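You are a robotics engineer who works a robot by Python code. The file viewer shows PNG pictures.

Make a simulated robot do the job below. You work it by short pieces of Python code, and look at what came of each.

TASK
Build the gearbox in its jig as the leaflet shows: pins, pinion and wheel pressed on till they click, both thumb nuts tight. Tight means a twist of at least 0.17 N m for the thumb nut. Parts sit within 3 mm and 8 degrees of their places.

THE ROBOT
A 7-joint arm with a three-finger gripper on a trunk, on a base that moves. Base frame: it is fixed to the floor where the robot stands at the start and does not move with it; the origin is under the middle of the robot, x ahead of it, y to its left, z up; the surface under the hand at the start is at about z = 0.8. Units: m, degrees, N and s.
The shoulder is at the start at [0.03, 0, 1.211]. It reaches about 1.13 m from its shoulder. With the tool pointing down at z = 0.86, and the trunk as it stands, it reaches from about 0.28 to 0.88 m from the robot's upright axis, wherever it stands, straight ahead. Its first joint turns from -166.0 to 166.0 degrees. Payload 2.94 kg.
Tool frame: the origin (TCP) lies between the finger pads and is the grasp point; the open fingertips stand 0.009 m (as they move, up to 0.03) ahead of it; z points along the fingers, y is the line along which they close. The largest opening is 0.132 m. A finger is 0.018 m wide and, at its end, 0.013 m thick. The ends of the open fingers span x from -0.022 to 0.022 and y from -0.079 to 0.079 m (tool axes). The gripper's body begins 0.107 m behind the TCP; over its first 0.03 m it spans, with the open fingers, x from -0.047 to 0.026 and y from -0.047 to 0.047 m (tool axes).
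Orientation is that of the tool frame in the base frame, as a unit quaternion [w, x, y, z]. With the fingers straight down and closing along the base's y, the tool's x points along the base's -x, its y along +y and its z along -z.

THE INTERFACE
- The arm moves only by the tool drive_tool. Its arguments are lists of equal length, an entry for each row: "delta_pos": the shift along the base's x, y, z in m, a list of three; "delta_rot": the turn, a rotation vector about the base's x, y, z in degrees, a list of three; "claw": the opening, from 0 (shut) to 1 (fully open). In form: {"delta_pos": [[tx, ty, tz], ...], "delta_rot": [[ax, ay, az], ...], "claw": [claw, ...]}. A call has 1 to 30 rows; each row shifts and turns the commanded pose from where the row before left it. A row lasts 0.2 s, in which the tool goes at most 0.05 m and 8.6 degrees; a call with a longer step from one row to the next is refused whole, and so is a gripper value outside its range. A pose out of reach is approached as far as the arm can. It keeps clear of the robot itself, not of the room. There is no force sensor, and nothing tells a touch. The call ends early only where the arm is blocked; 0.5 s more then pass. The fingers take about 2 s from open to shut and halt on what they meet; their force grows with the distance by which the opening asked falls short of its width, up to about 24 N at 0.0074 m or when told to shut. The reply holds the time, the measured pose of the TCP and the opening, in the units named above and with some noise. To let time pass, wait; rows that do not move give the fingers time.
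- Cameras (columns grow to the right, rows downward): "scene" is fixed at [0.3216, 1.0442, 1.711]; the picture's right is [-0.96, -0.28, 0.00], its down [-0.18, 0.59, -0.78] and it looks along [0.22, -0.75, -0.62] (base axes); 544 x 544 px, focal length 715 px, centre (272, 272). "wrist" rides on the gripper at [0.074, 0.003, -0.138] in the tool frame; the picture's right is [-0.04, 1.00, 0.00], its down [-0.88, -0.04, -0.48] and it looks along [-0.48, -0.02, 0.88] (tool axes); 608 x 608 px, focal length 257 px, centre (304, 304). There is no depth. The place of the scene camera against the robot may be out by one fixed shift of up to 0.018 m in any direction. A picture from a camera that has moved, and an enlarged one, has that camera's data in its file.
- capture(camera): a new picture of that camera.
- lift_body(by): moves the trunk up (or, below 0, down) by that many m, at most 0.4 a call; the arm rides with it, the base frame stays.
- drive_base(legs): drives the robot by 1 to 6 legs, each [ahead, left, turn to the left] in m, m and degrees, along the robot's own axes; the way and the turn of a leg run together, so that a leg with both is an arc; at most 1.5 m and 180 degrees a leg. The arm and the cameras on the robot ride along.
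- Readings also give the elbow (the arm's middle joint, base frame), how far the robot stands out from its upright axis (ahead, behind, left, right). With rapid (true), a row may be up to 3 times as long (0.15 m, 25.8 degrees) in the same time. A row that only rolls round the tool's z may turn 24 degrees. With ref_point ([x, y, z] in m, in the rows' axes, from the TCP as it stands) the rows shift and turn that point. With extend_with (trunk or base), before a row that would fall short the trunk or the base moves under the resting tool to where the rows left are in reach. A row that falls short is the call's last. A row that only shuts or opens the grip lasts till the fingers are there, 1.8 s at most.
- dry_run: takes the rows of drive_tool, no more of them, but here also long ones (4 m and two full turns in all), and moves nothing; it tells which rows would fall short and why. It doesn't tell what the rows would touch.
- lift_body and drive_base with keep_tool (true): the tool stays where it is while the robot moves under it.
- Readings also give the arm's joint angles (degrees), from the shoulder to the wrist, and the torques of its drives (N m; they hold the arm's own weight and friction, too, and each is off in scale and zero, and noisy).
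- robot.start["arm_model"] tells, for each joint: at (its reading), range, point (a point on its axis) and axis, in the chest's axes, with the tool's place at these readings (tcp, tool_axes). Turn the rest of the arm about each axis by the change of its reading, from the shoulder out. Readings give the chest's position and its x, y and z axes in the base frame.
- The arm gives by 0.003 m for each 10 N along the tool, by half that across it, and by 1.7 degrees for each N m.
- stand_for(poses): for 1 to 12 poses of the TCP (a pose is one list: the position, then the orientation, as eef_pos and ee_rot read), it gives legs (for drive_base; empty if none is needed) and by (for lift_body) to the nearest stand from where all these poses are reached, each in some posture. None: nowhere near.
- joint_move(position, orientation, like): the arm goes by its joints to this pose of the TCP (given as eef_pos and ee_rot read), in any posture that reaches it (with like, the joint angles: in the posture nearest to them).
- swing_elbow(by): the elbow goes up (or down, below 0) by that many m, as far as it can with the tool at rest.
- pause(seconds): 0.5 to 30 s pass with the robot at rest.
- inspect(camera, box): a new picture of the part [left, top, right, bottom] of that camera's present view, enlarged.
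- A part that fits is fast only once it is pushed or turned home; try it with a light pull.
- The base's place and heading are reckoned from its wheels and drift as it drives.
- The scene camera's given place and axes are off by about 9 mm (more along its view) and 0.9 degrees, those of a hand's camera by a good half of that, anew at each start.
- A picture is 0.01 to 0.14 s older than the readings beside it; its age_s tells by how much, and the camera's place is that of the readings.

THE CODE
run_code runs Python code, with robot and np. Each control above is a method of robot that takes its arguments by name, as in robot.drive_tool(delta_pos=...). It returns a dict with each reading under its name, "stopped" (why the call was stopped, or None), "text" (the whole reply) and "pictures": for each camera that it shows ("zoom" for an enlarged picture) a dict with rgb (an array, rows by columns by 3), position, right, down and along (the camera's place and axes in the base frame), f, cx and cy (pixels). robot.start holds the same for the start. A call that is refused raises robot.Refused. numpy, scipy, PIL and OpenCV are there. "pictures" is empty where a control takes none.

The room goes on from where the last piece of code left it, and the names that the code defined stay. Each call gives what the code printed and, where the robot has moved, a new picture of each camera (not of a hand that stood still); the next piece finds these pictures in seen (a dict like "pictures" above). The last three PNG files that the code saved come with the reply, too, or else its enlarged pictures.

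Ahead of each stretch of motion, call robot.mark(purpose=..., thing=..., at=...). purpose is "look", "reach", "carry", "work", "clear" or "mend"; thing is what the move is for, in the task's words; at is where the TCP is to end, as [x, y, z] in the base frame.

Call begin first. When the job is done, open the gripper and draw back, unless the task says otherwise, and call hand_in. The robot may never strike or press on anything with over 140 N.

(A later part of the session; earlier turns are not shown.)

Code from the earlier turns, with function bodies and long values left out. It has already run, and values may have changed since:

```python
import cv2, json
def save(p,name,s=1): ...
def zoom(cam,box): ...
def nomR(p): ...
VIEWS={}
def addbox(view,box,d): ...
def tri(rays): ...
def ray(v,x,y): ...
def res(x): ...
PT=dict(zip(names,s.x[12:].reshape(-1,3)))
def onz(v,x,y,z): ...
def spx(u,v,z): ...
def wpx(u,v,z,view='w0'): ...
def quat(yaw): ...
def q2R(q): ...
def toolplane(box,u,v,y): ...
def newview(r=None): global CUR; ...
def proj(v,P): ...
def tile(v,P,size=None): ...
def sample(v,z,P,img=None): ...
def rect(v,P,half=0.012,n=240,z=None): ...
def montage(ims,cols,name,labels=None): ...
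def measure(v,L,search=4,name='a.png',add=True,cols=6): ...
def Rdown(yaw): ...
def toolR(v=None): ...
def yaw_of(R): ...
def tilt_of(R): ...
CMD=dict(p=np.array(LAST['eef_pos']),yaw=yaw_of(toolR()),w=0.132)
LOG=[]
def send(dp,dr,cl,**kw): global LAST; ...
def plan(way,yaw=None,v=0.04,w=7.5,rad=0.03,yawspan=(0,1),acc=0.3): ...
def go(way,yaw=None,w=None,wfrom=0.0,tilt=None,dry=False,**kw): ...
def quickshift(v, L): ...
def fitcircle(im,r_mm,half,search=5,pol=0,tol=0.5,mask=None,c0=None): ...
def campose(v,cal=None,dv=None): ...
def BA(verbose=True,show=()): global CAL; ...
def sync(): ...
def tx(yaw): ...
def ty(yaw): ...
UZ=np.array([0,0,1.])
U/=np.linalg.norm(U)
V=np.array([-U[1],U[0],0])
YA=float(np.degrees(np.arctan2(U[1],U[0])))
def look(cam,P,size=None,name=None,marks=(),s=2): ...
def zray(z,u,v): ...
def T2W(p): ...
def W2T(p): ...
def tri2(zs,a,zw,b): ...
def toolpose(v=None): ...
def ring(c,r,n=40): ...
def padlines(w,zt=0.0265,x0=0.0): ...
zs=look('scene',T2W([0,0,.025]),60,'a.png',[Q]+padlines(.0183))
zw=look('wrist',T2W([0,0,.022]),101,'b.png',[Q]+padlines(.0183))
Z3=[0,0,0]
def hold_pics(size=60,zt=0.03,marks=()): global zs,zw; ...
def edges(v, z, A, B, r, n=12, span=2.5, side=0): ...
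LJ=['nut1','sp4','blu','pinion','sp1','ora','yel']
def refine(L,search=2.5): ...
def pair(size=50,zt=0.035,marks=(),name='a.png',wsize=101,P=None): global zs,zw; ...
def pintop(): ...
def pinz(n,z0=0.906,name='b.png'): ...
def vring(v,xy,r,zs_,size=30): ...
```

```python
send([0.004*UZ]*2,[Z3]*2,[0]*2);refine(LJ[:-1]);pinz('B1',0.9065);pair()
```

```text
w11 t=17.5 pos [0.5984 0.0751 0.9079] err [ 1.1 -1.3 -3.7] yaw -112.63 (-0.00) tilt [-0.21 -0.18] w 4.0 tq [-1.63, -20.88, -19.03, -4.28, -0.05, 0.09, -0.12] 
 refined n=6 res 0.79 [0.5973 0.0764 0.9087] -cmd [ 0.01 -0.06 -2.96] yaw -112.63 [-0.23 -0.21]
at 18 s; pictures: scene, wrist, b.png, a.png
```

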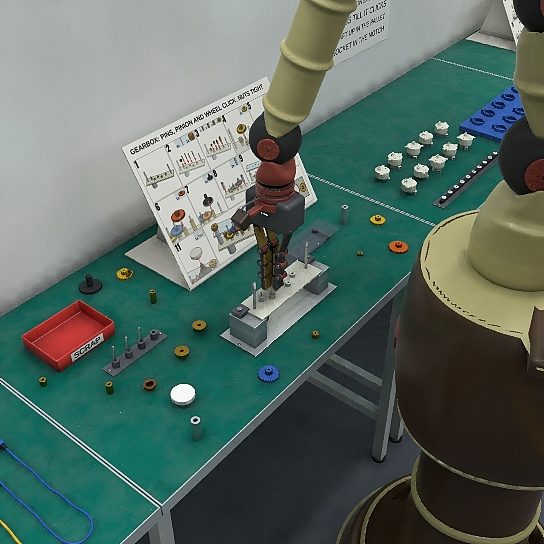

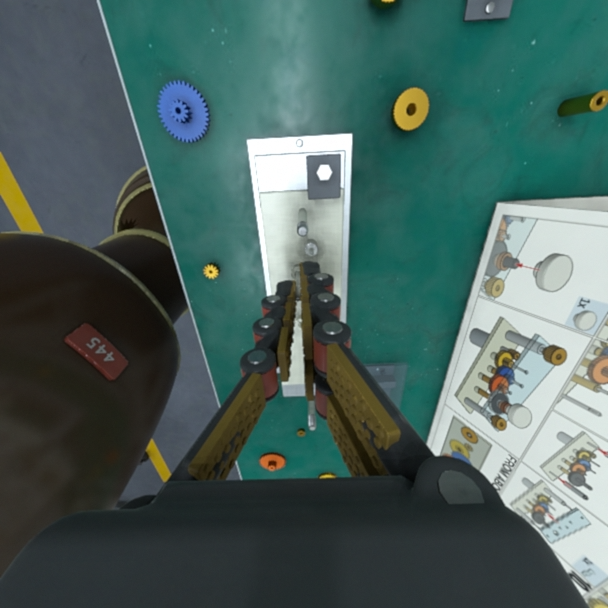

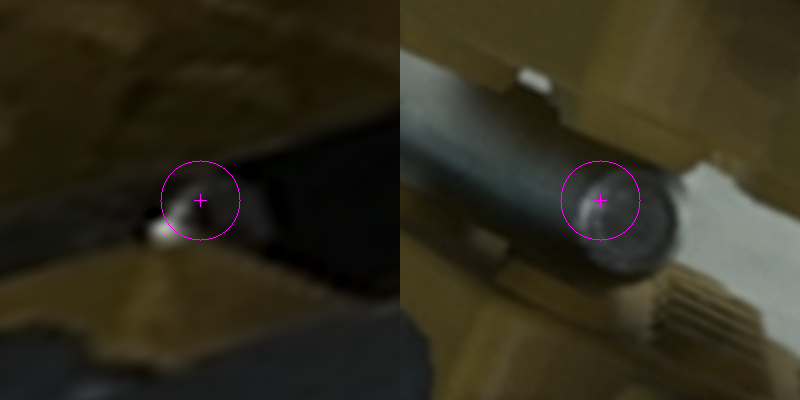

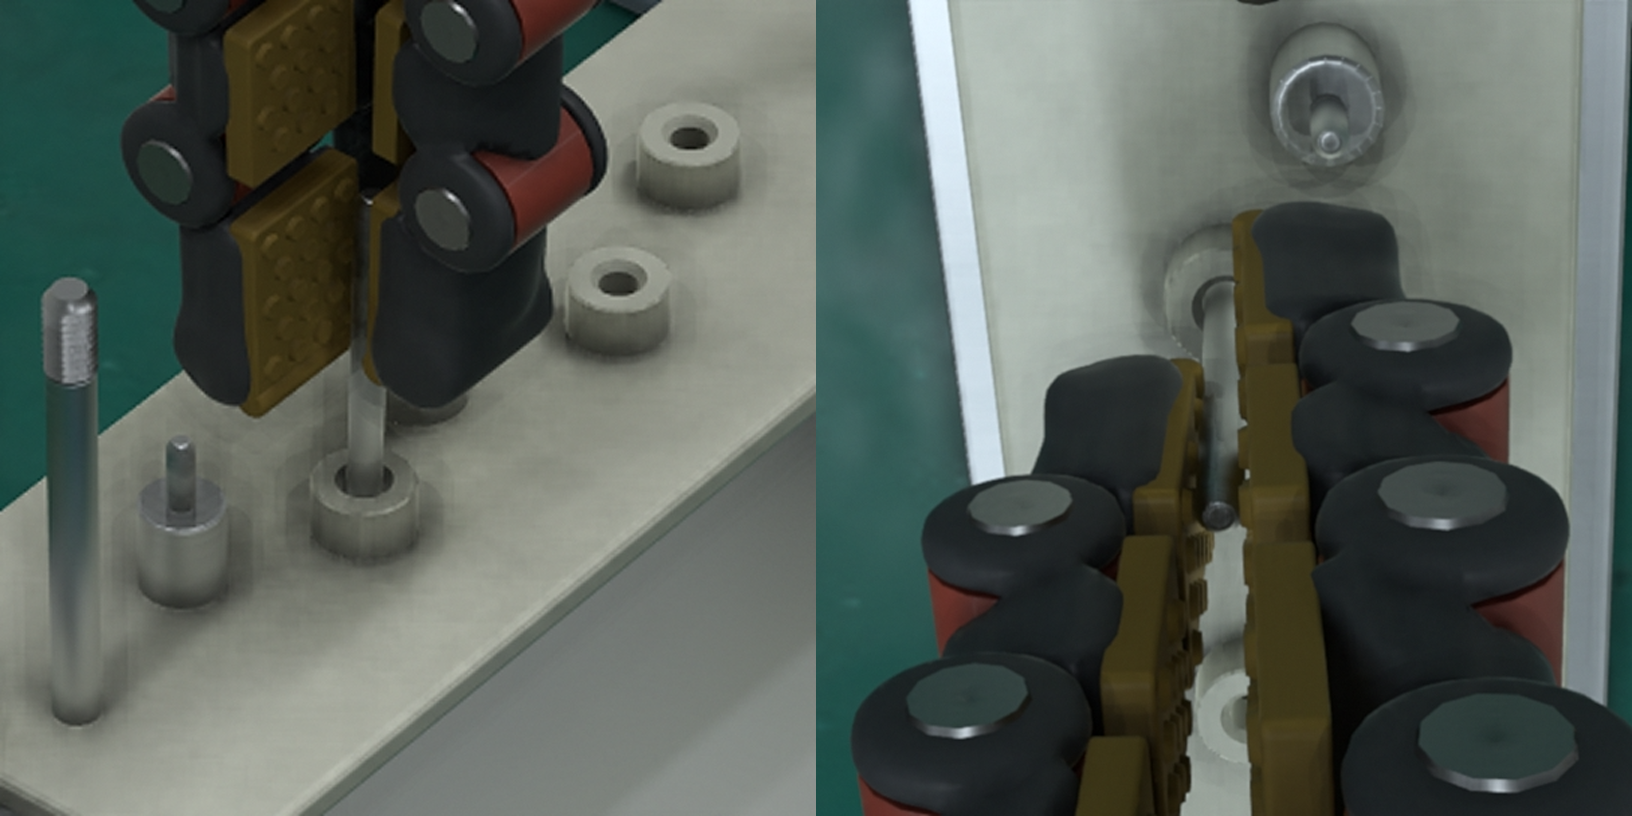

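```python
def release(w,wait=1):
    send([Z3]*wait,[Z3]*wait,[w]*wait)
def go(way,yaw=None,w=None,wfrom=0.0,tilt=None,dry=False,pre=None,post=None,**kw):
    # pre: opening to reach at rest before the path (letting go); post: rows (dp,claw) after it
    dp,dr,g=plan(way,yaw,**kw)
    if tilt is not None: dr[:,:2]+=np.array(tilt)[:2]/len(dr)
    w0=CMD['w'] if pre is None else pre
    cl=[w0 if (w is None or a<wfrom) else w for a in g]
    if pre is not None: dp=np.vstack([[Z3],dp]);dr=np.vstack([[Z3],dr]);cl=[pre]+cl
    for d,c in (post or []): dp=np.vstack([dp,[d]]);dr=np.vstack([dr,[Z3]]);cl=cl+[c]
    if dry: print(len(dp),robot.dry_run(delta_pos=dp[:30].tolist(),delta_rot=dr[:30].tolist(),claw=[c/0.132 for c in cl[:30]])['text']);return
    for i in range(0,len(dp),30):
        r=send(dp[i:i+30],dr[i:i+30],cl[i:i+30])
        if r['stopped']: break
    return r
def at(p,z): return np.array([p[0],p[1],z])
def fl(p): return [round(float(a),4) for a in p]
def mark(pu,th,p): robot.mark(purpose=pu,thing=th,at=fl(p))
GP=np.array([0.0069,0.0008,0.0072])
LH=['nut2','wheel','bush','sp3','sp4','bad','blu']
def to_pin(n):
    t=PT[n]-Rdown(YA)@GP
    mark('reach','pin',t)
    go([at(CMD['p'],0.962),at(t,0.95),t],pre=0.013,w=0.016,wfrom=.3,rad=0.035)
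    refine(LH);Q=measure(CUR,[n],1.8,None,add=False)[n];print('pin in tool',W2T(Q)*1e3);return Q
Q=to_pin('p2');pair(zt=.025,marks=[Q])
```

```text
w12 t=21.0 pos [0.8012 0.2103 0.8587] err [ 1.5 -2.1 -0.6] yaw -112.69 (-0.06) tilt [ 0.04 -0.21] w 16.0 tq [-1.27, -32.34, -23.06, -7.53, -0.03, -0.37, -0.11] 
 refined n=7 res 1.12 [0.8011 0.2114 0.8588] -cmd [ 1.43 -1.   -0.5 ] yaw -112.67 [ 0.02 -0.06]
p2:(0.64,0.55) 
pin in tool [ 8.0302 -0.5709  6.7018]
at 21 s; pictures: scene, wrist, a.png
```

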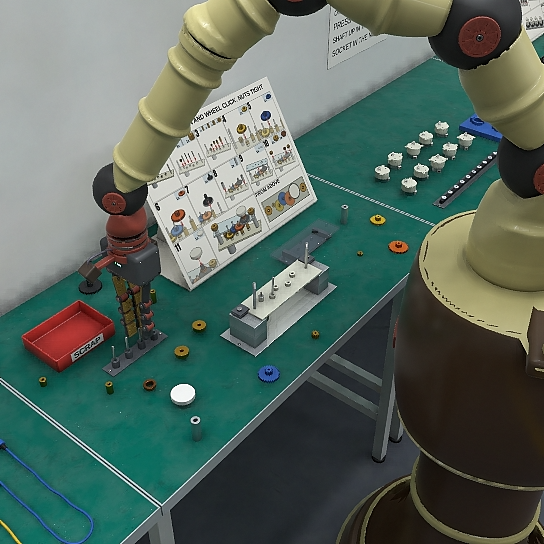

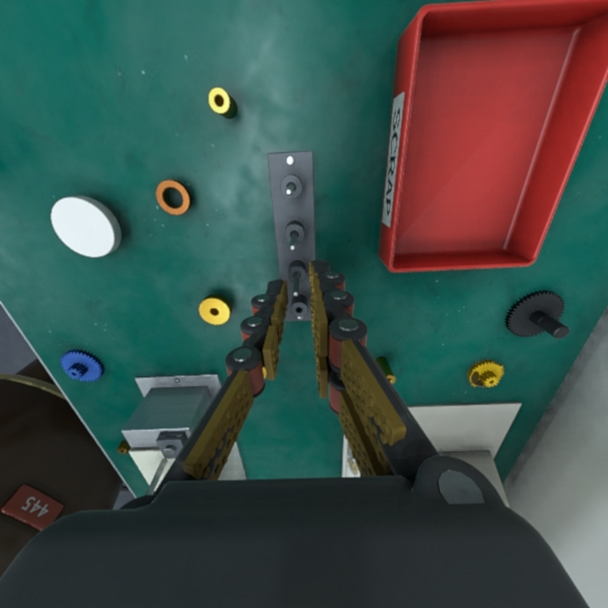

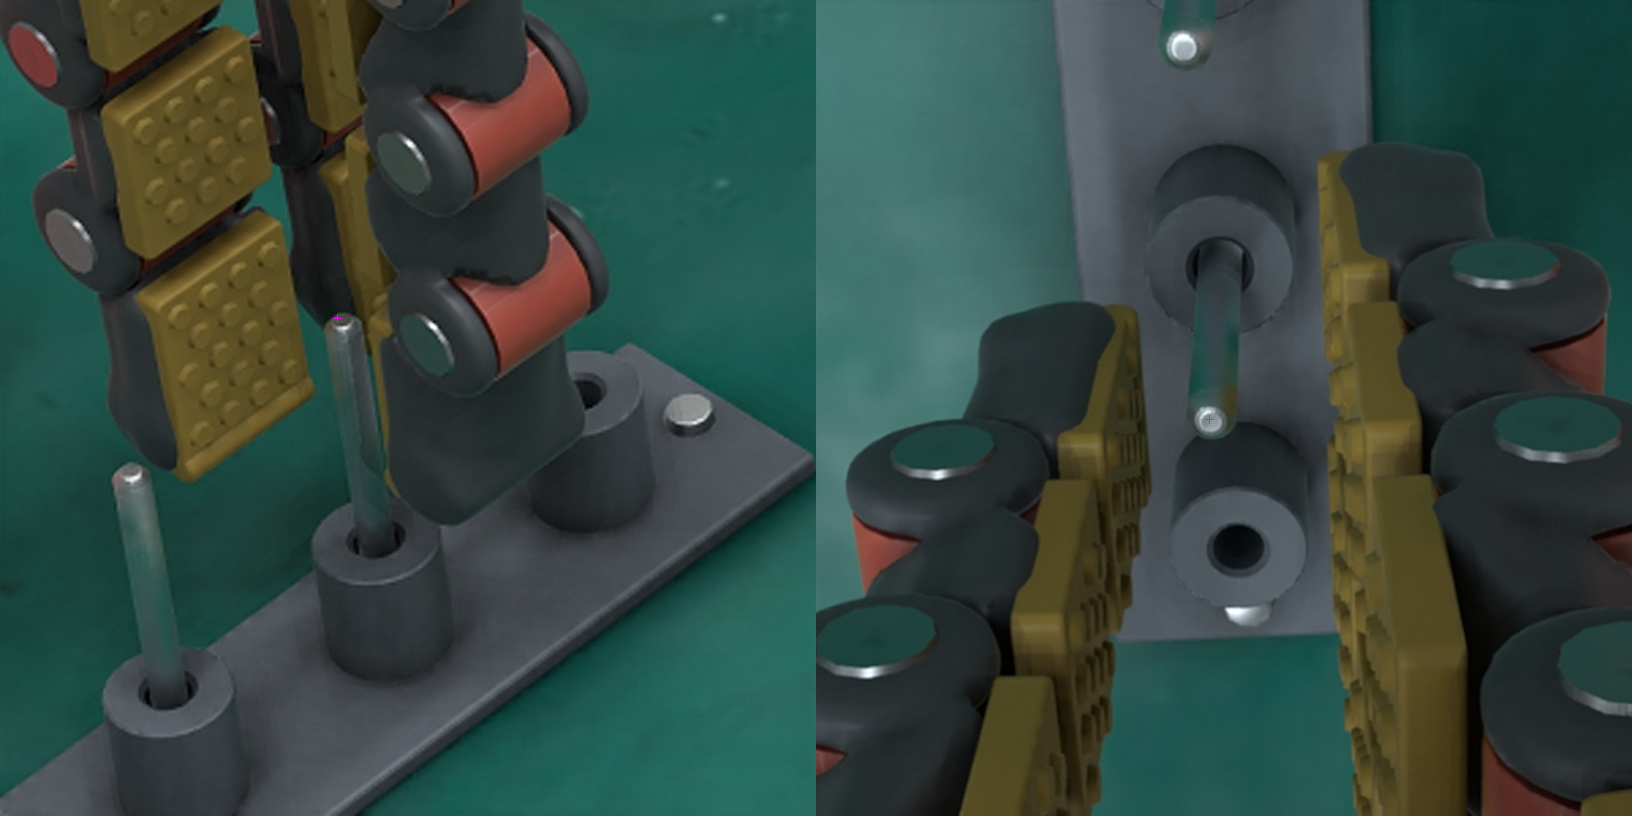

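```python
for n in ['p2','p3','p4']: PT[n]=PT[n]+[0.0004,0.0003,0];PT[n][2]=0.8515
def rel(n,search=1.8):
    import io,contextlib
    with contextlib.redirect_stdout(io.StringIO()): o=measure(CUR,[n],search,None,add=False)
    return o[n]
def grip(Q,G,w=0.0,dz=False):
    d=toolpose()[1]@(W2T(Q)-G)
    if not dz: d[2]=0
    print('corr',d*1e3);send([d,Z3,Z3],[Z3]*3,[CMD['w'],w,w])
def carry_pin(b):
    t=at(PT[b]-Rdown(YA)@[GP[0],GP[1],0],0.928)
    mark('carry','pin',at(t,0.914))
    go([at(CMD['p'],0.925),at(t+0.05*V-0.005*U,0.972),at(t,0.968),t],rad=0.035)
    refine(LJ[:-1]);return pin_err(b)
def pin_err(b):
    global zs,zw
    P=T2W([0,0,.045]);zs=tile('S',P,60);zw=tile(CUR,P)
    A=T2W([GP[0],GP[1],.033]);B=T2W([GP[0],GP[1],.051])
    s0,s1,e=edges('S',zs,A,B,2.0);w0,w1,e2=edges(CUR,zw,A,T2W([GP[0],GP[1],.048]),2.0,side=-1,span=0.8)
    print('scene %.2f %.2f wrist %.2f %.2f'%(s0,s1,w0,w1))
    xy=np.linalg.solve(np.array([e[:2],e2[:2]]),[s1*1e-3,(w0+w1)/2*1e-3]);tip=T2W([GP[0],GP[1],.055])+np.r_[xy,0]
    d=PT[b]-tip;print('tip in tool',W2T(tip)*1e3,'to hole',d*1e3)
    pair(zt=.045,marks=[ring(tip+.0015*UZ,.002),ring(PT[b],.0032)]);return d
Q=rel('p2');print(W2T(Q)*1e3);grip(Q,GP)
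D=carry_pin('B2')
```

```text
[ 7.7433 -0.5679  7.3016]
corr [-0.937   1.3054  0.    ]
w13 t=22.3 pos [0.8009 0.212  0.858 ] err [ 2.2 -1.7 -1.3] yaw -112.73 (-0.10) tilt [-0.04 -0.14] w 3.9 tq [-1.41, -32.12, -23.6, -7.69, -0.06, -0.27, -0.13] 
w14 t=25.2 pos [0.5994 0.051  0.9295] err [ 0.9 -1.3  1.5] yaw -112.68 (-0.06) tilt [-0.03 -0.14] w 0.0 tq [-1.25, -18.5, -18.33, -5.18, 0.06, -0.37, -0.15] 
 refined n=6 res 1.48 [0.5985 0.051  0.9282] -cmd [-0.05 -1.33  0.2 ] yaw -112.67 [-0.01 -0.12]
scene -0.53 -1.13 wrist 0.15 -0.15
tip in tool [ 8.5089  0.9521 55.0013] to hole [-0.8612 -0.0649 -7.19  ]
at 25 s; pictures: scene, wrist, a.png
```

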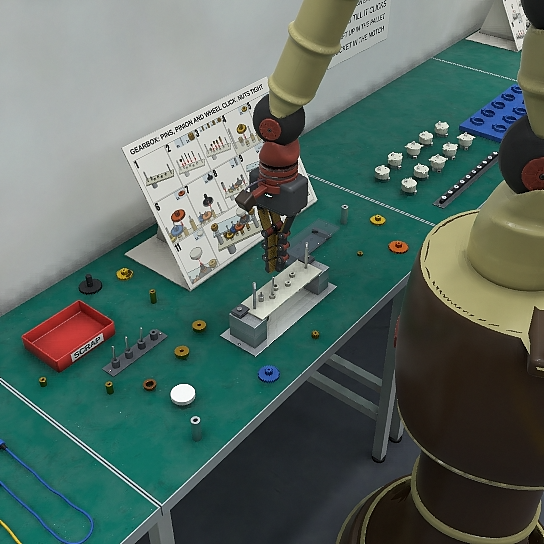

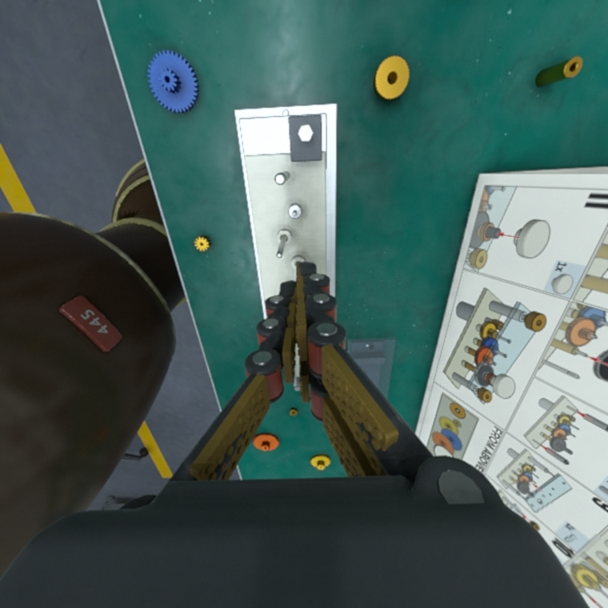

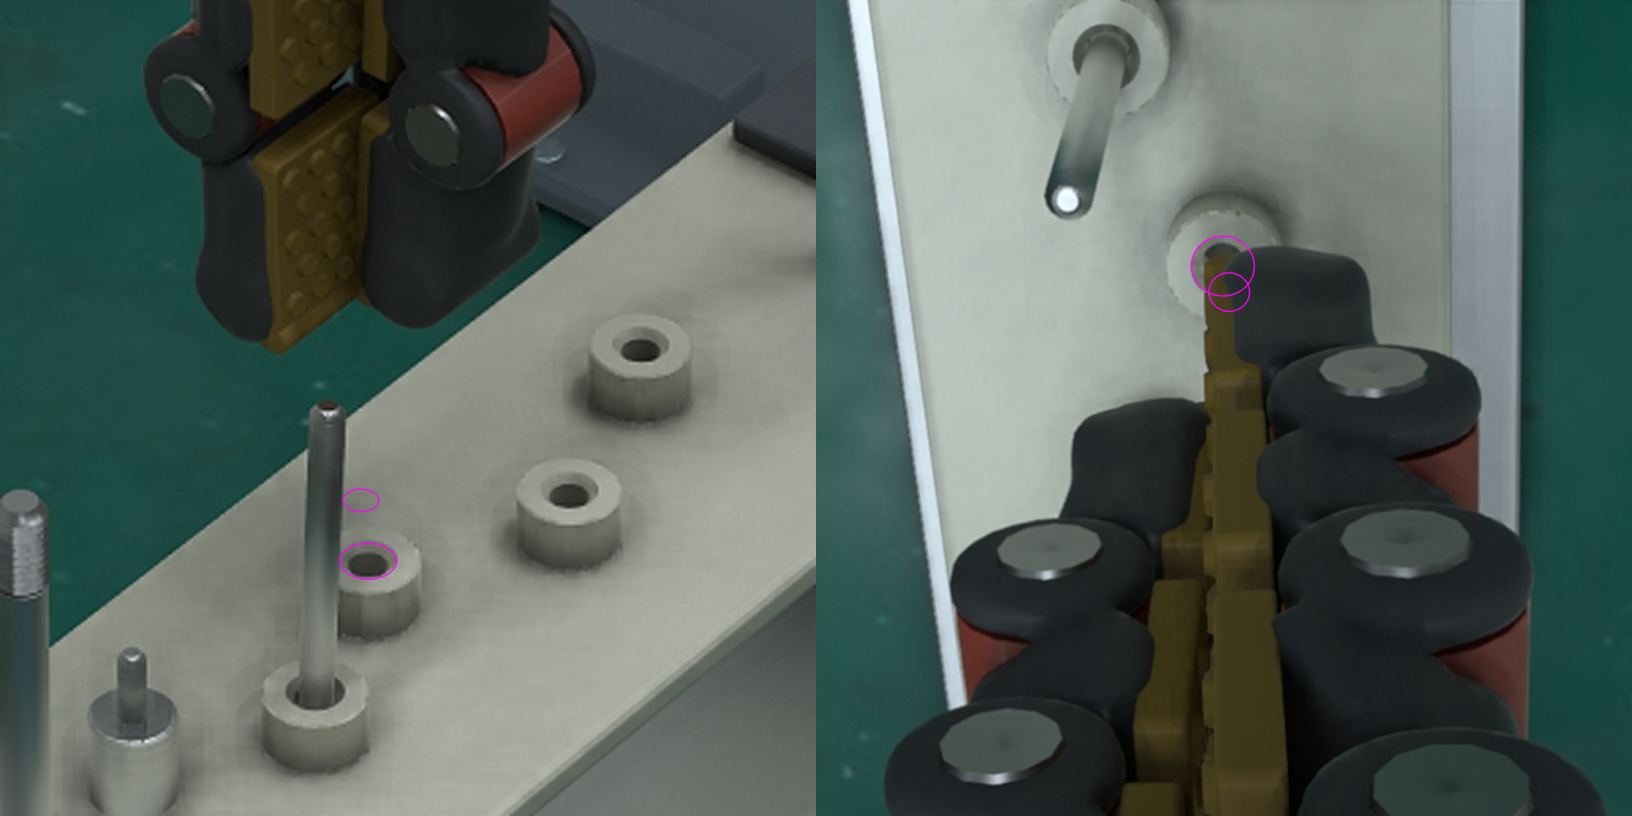

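```python
look('scene',PT['p2']-0.02*UZ,110,'a.png');save(zoom('scene',[20,220,340,540]),'b.png',2)
PT['T1']=at(PT['B1'],0.9068)
montage([rect(v,PT['T1'],.005,400) for v in ['S',CUR]],2,'c.png')
print(LOG[-2][3]['text'])
```

```text
time_s: 22.3
eef_pos: [0.8009, 0.212, 0.858]
ee_rot: [0.001, 0.832, 0.554, 0.001]
gripper_width: 0.0039
joint angles: [-12.2, 35.0, 29.2, 82.5, 0.0, 32.9, 125.1]
joint torques: [-1.41, -32.12, -23.6, -7.69, -0.06, -0.27, -0.13]
elbow: [0.5371, 0.1506, 1.4556]
joints allow a turn about the tool's z of: [40.0, -290.0]
trunk travel left (down, up): [-0.275, 0.265]
robot x, y, heading: [0.1691, 0.0789, 0.3]
stands out: [0.692, 0.301, 0.278, 0.27]
chest position: [0.1757, 0.0821, 1.2109]
chest axes: [[1.0, 0.0039, -0.0056], [-0.0039, 1.0, -0.002], [0.0056, 0.002, 1.0]]
at 25 s; pictures: a.png, b.png, c.png
```

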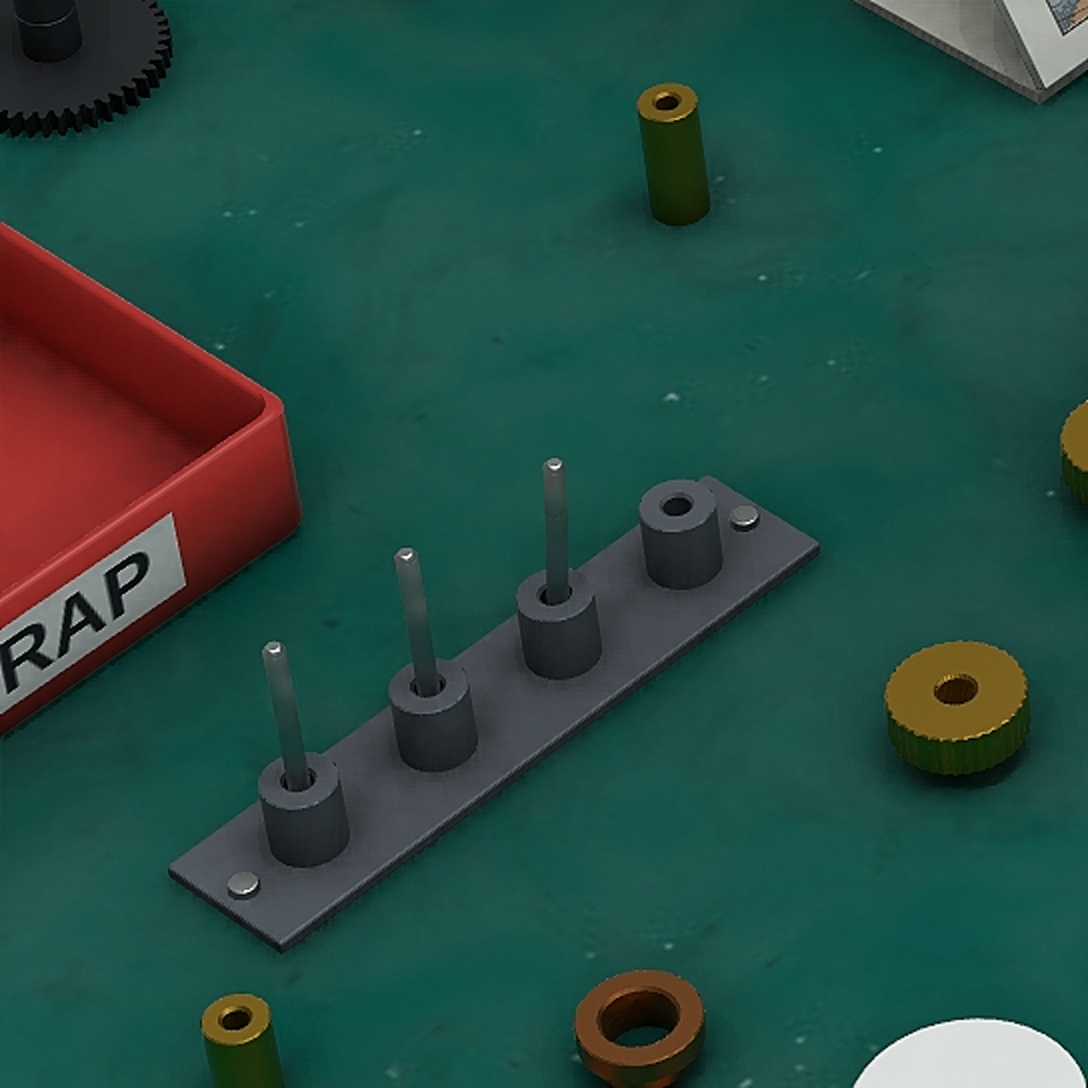

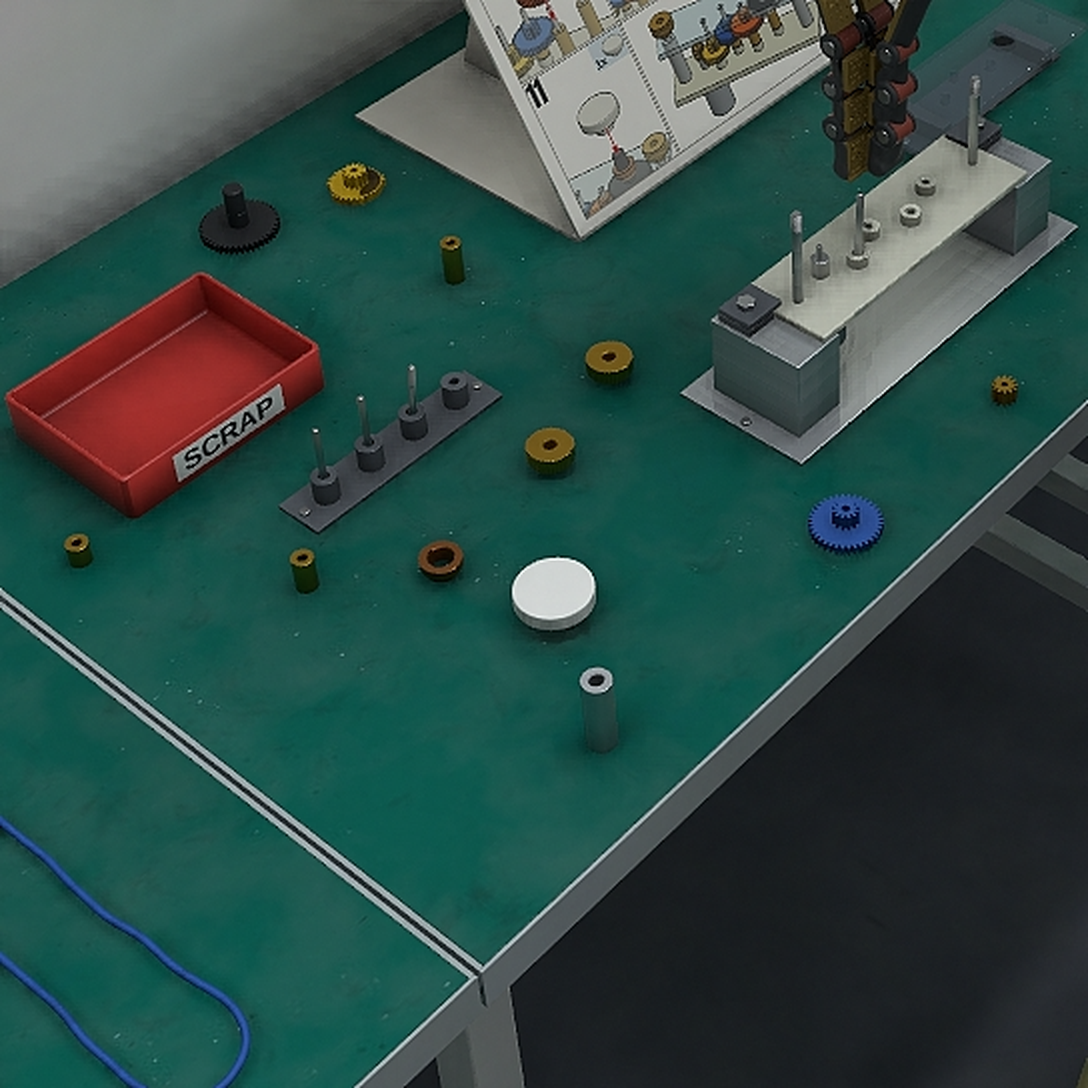

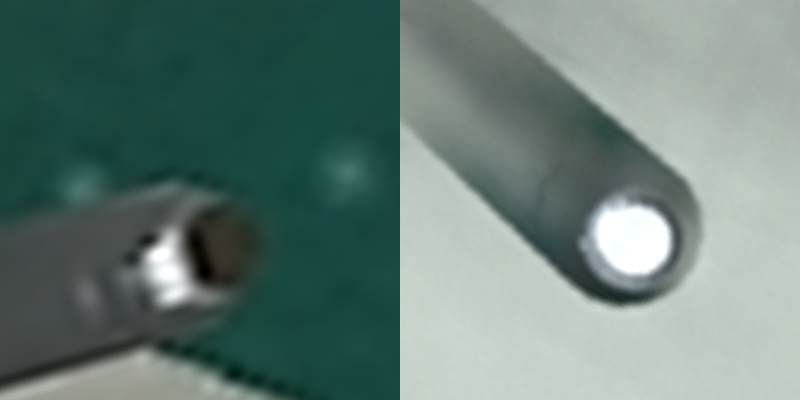

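```python
ims=[cv2.resize(VIEWS[v]['rgb'][250:320,265:335],(560,560),interpolation=cv2.INTER_CUBIC) for v in ['w5','w13']]
montage(ims,2,'a.png',['w5','w13'])
montage([rect('S',PT[n],.005,400) for n in ['p2','p3']],2,'b.png')
for v in ['w4','w5','w12','w13']: print(v,toolpose(v)[0],VIEWS[v]['tcp'])
```

```text
w4 [0.7888 0.1838 0.8592] [0.7888 0.1828 0.8595]
w5 [0.7892 0.1847 0.8601] [0.7889 0.1856 0.8587]
w12 [0.8011 0.2114 0.8588] [0.8012 0.2103 0.8587]
w13 [0.8004 0.2121 0.8597] [0.8009 0.212  0.858 ]
at 25 s; pictures: a.png, b.png
```

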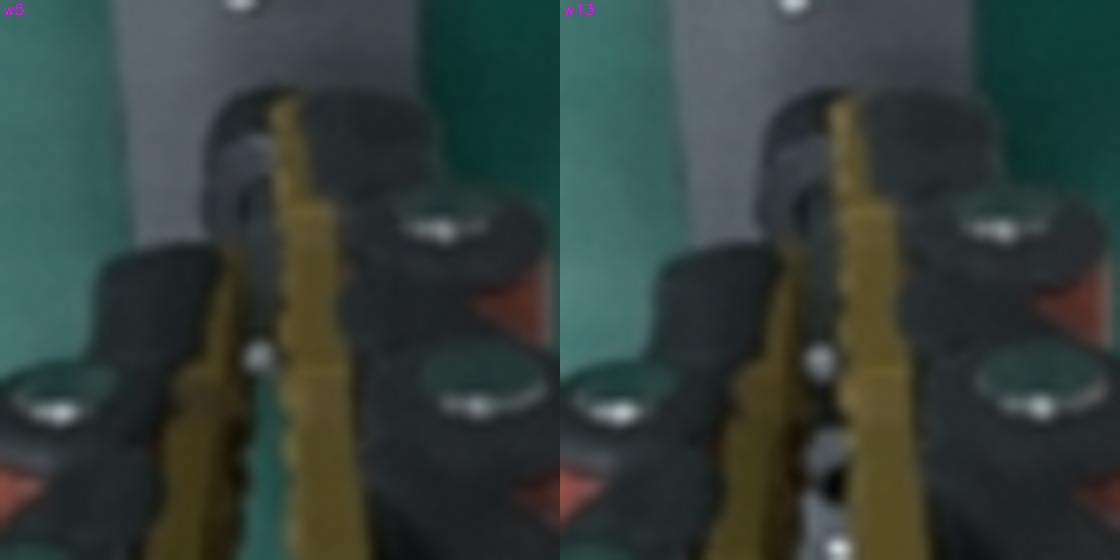

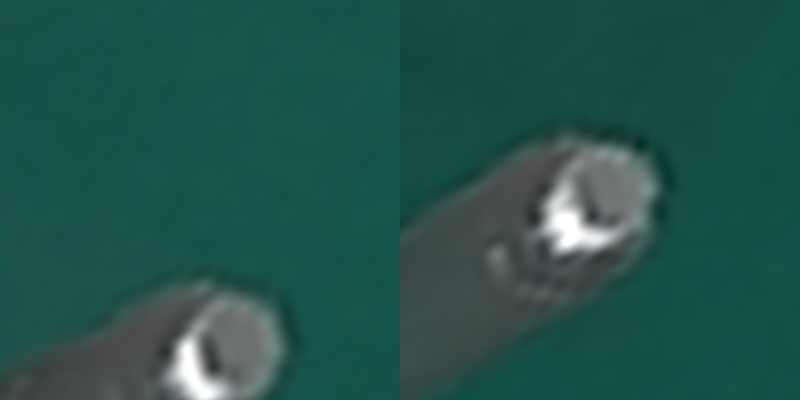

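```python
sync()
T1=PT['T1']+[-0.0011,-0.0007,0]
t=at(T1-Rdown(YA)@[GP[0],GP[1],0],0.9335)
mark('work','pin',at(t,0.932))
go([at(CMD['p'],0.941),at(t,0.941),t],v=0.015,rad=0.006,post=[(-0.003*UZ,0)]*3);refine(LJ[:-1]);pair(zt=.035)
```

```text
w15 t=27.2 pos [0.5986 0.0747 0.9298] err [ 2.1 -0.9  5.3] yaw -112.65 (+0.02) tilt [ 0.05 -0.45] w 0.0 tq [-0.94, -11.93, -12.5, -2.5, -0.03, -0.13, -0.08] 
 refined n=5 res 0.80 [0.5979 0.0764 0.9301] -cmd [1.41 0.8  5.55] yaw -112.67 [ 0.04 -0.44]
at 27 s; pictures: scene, wrist, a.png
```

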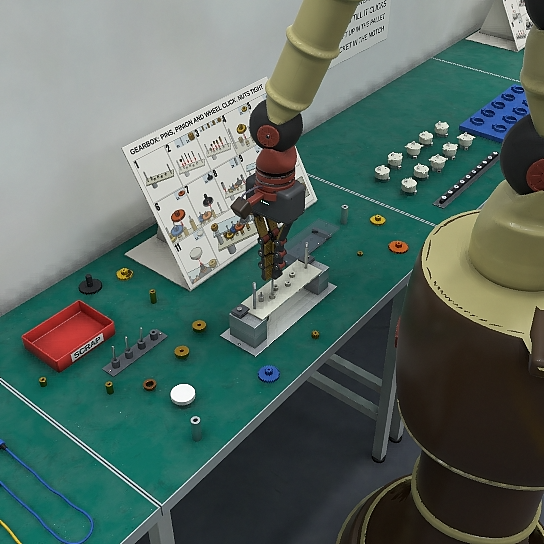

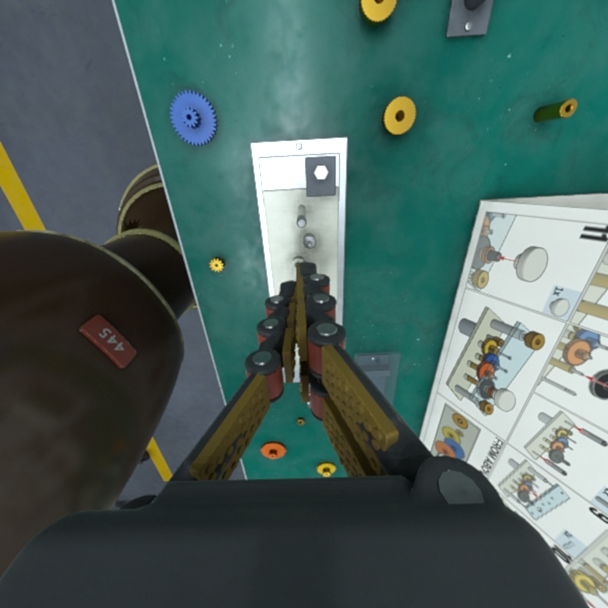

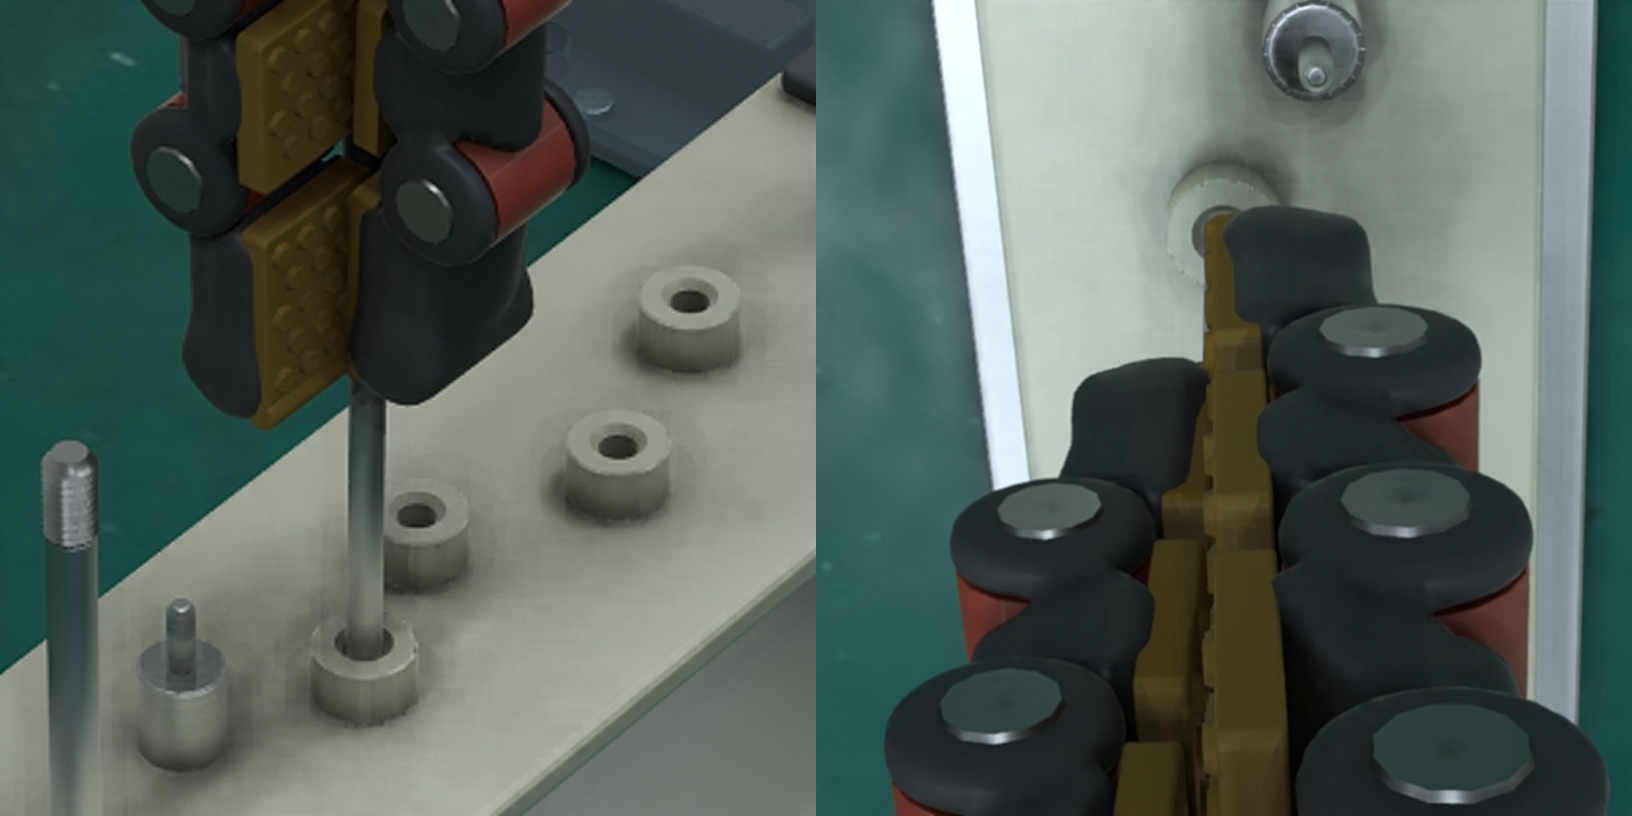

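```python
send([-0.003*UZ],[Z3],[0]);refine(LJ[:-1]);pair(zt=.035)
```

```text
w16 t=27.6 pos [0.6005 0.0766 0.9301] err [4.  1.  8.6] yaw -112.77 (-0.10) tilt [ 0.19 -0.5 ] w 0.0 tq [-1.03, -9.24, -9.88, -1.04, 0.08, 0.07, -0.16] 
 refined n=6 res 0.73 [0.5991 0.0763 0.9297] -cmd [2.61 0.71 8.21] yaw -112.68 [ 0.12 -0.6 ]
at 28 s; pictures: scene, wrist, a.png
```

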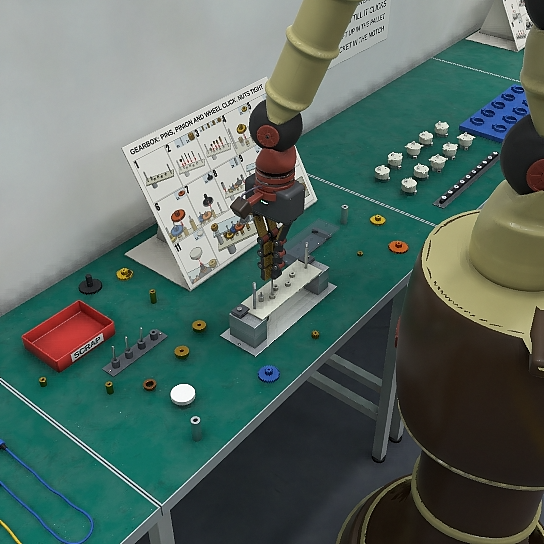

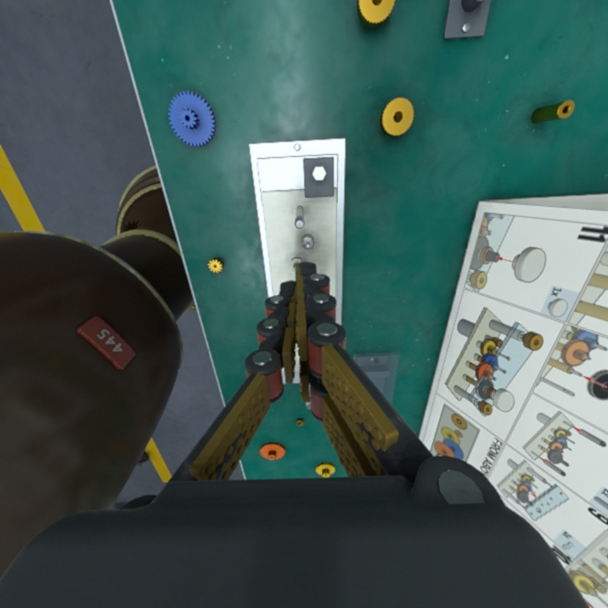

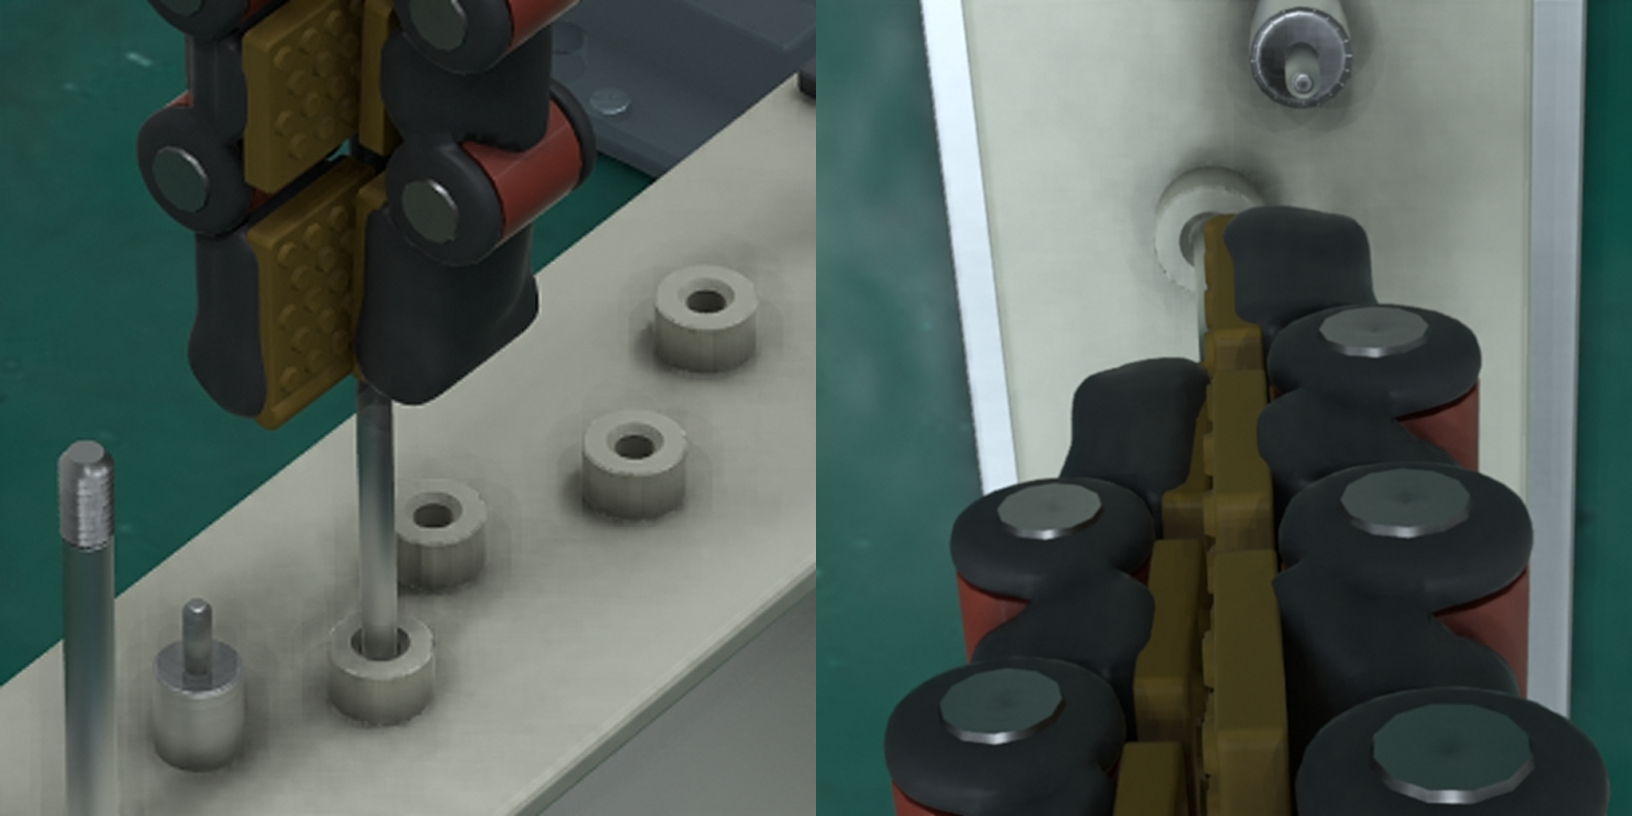

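```python
CMD['p']=CMD['p']+[0,0,0]
P2=PT['p2'].copy();PT['p2']=P2+[-0.0037,-0.001,0]
t=(P2+[-0.0012,-0.0005,0])-Rdown(YA)@GP+[-0.001,0.0003,0.0003]
mark('mend','pin',t)
go([at(CMD['p'],0.965),at(t,0.95),t],w=0.016,wfrom=.2,rad=0.03)
refine(LH);Q=rel('p2',2.5);print('pin in tool',W2T(Q)*1e3,'socket',W2T(P2-0.032*UZ)*1e3);pair(zt=.025,marks=[Q])
montage([rect('S',PT['T1'],.005,400)],1,'b.png')
```

```text
w17 t=30.4 pos [0.7989 0.2146 0.8578] err [ 1.   2.1 -1.2] yaw -112.34 (+0.33) tilt [ 0.08 -0.17] w 15.9 tq [-1.0, -32.0, -22.88, -7.93, 0.0, -0.34, -0.16] 
 refined n=6 res 1.16 [0.7985 0.2139 0.8575] -cmd [ 0.61  1.45 -1.51] yaw -112.20 [-0.07 -0.1 ]
pin in tool [ 4.4095 -0.1392  5.9881] socket [ 6.362   2.6882 37.993 ]
at 30 s; pictures: scene, wrist, a.png, b.png
```

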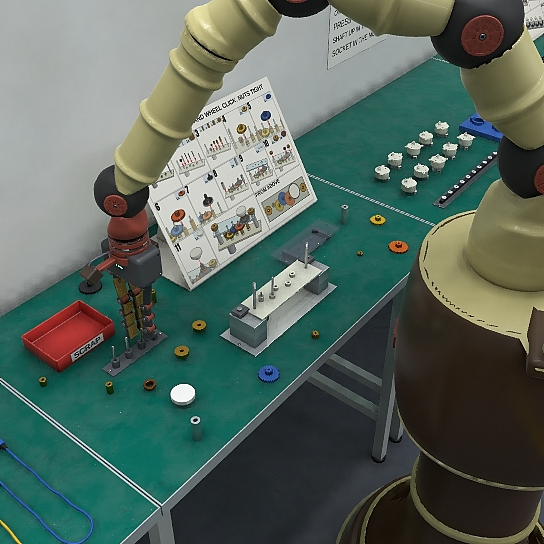

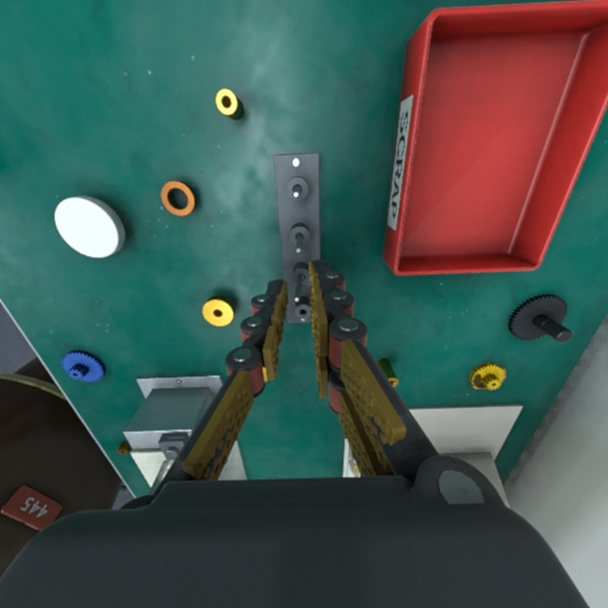

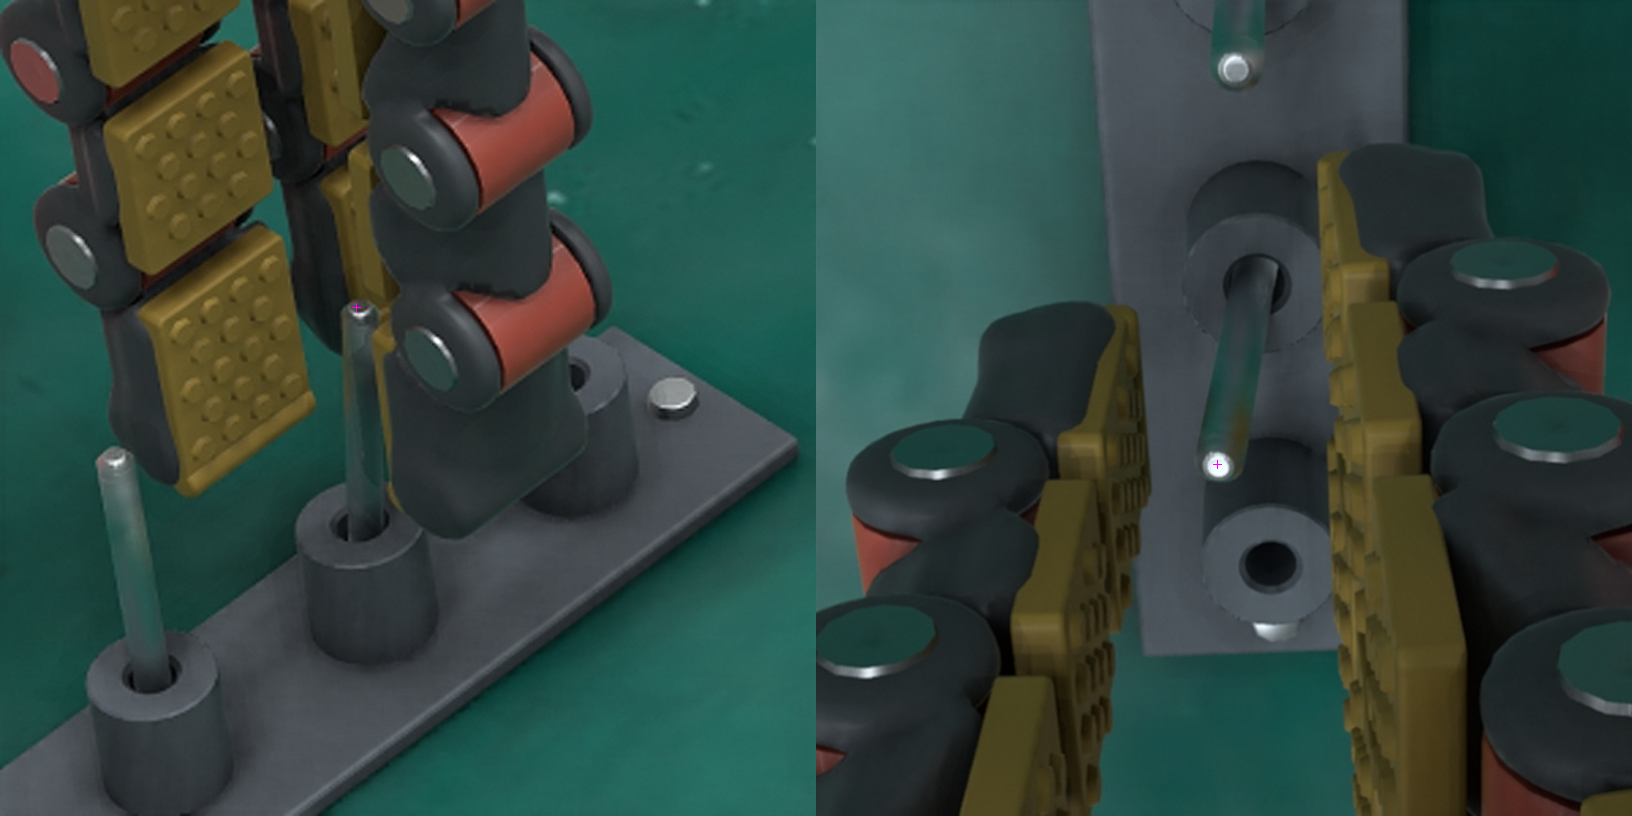

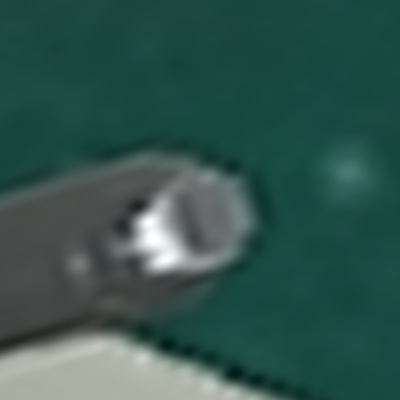

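```python
d=toolpose()[1]@np.array([-0.0018,0.0018,0]);d[2]=0.0008
send([d,Z3,Z3],[Z3]*3,[CMD['w'],0,0]);refine(LH);pair(zt=.025);print(pintop())
```

```text
w18 t=31.6 pos [0.8007 0.2108 0.8575] err [ 1.8  0.7 -2.3] yaw -112.22 (+0.45) tilt [-0.11  0.01] w 4.1 tq [-1.54, -32.07, -23.19, -7.73, -0.05, -0.31, -0.11] 
 refined n=7 res 1.13 [0.7993 0.2115 0.8576] -cmd [ 0.46  1.33 -2.17] yaw -112.20 [-0.12 -0.07]
[6.84 2.05 7.5 ]
at 32 s; pictures: scene, wrist, a.png
```

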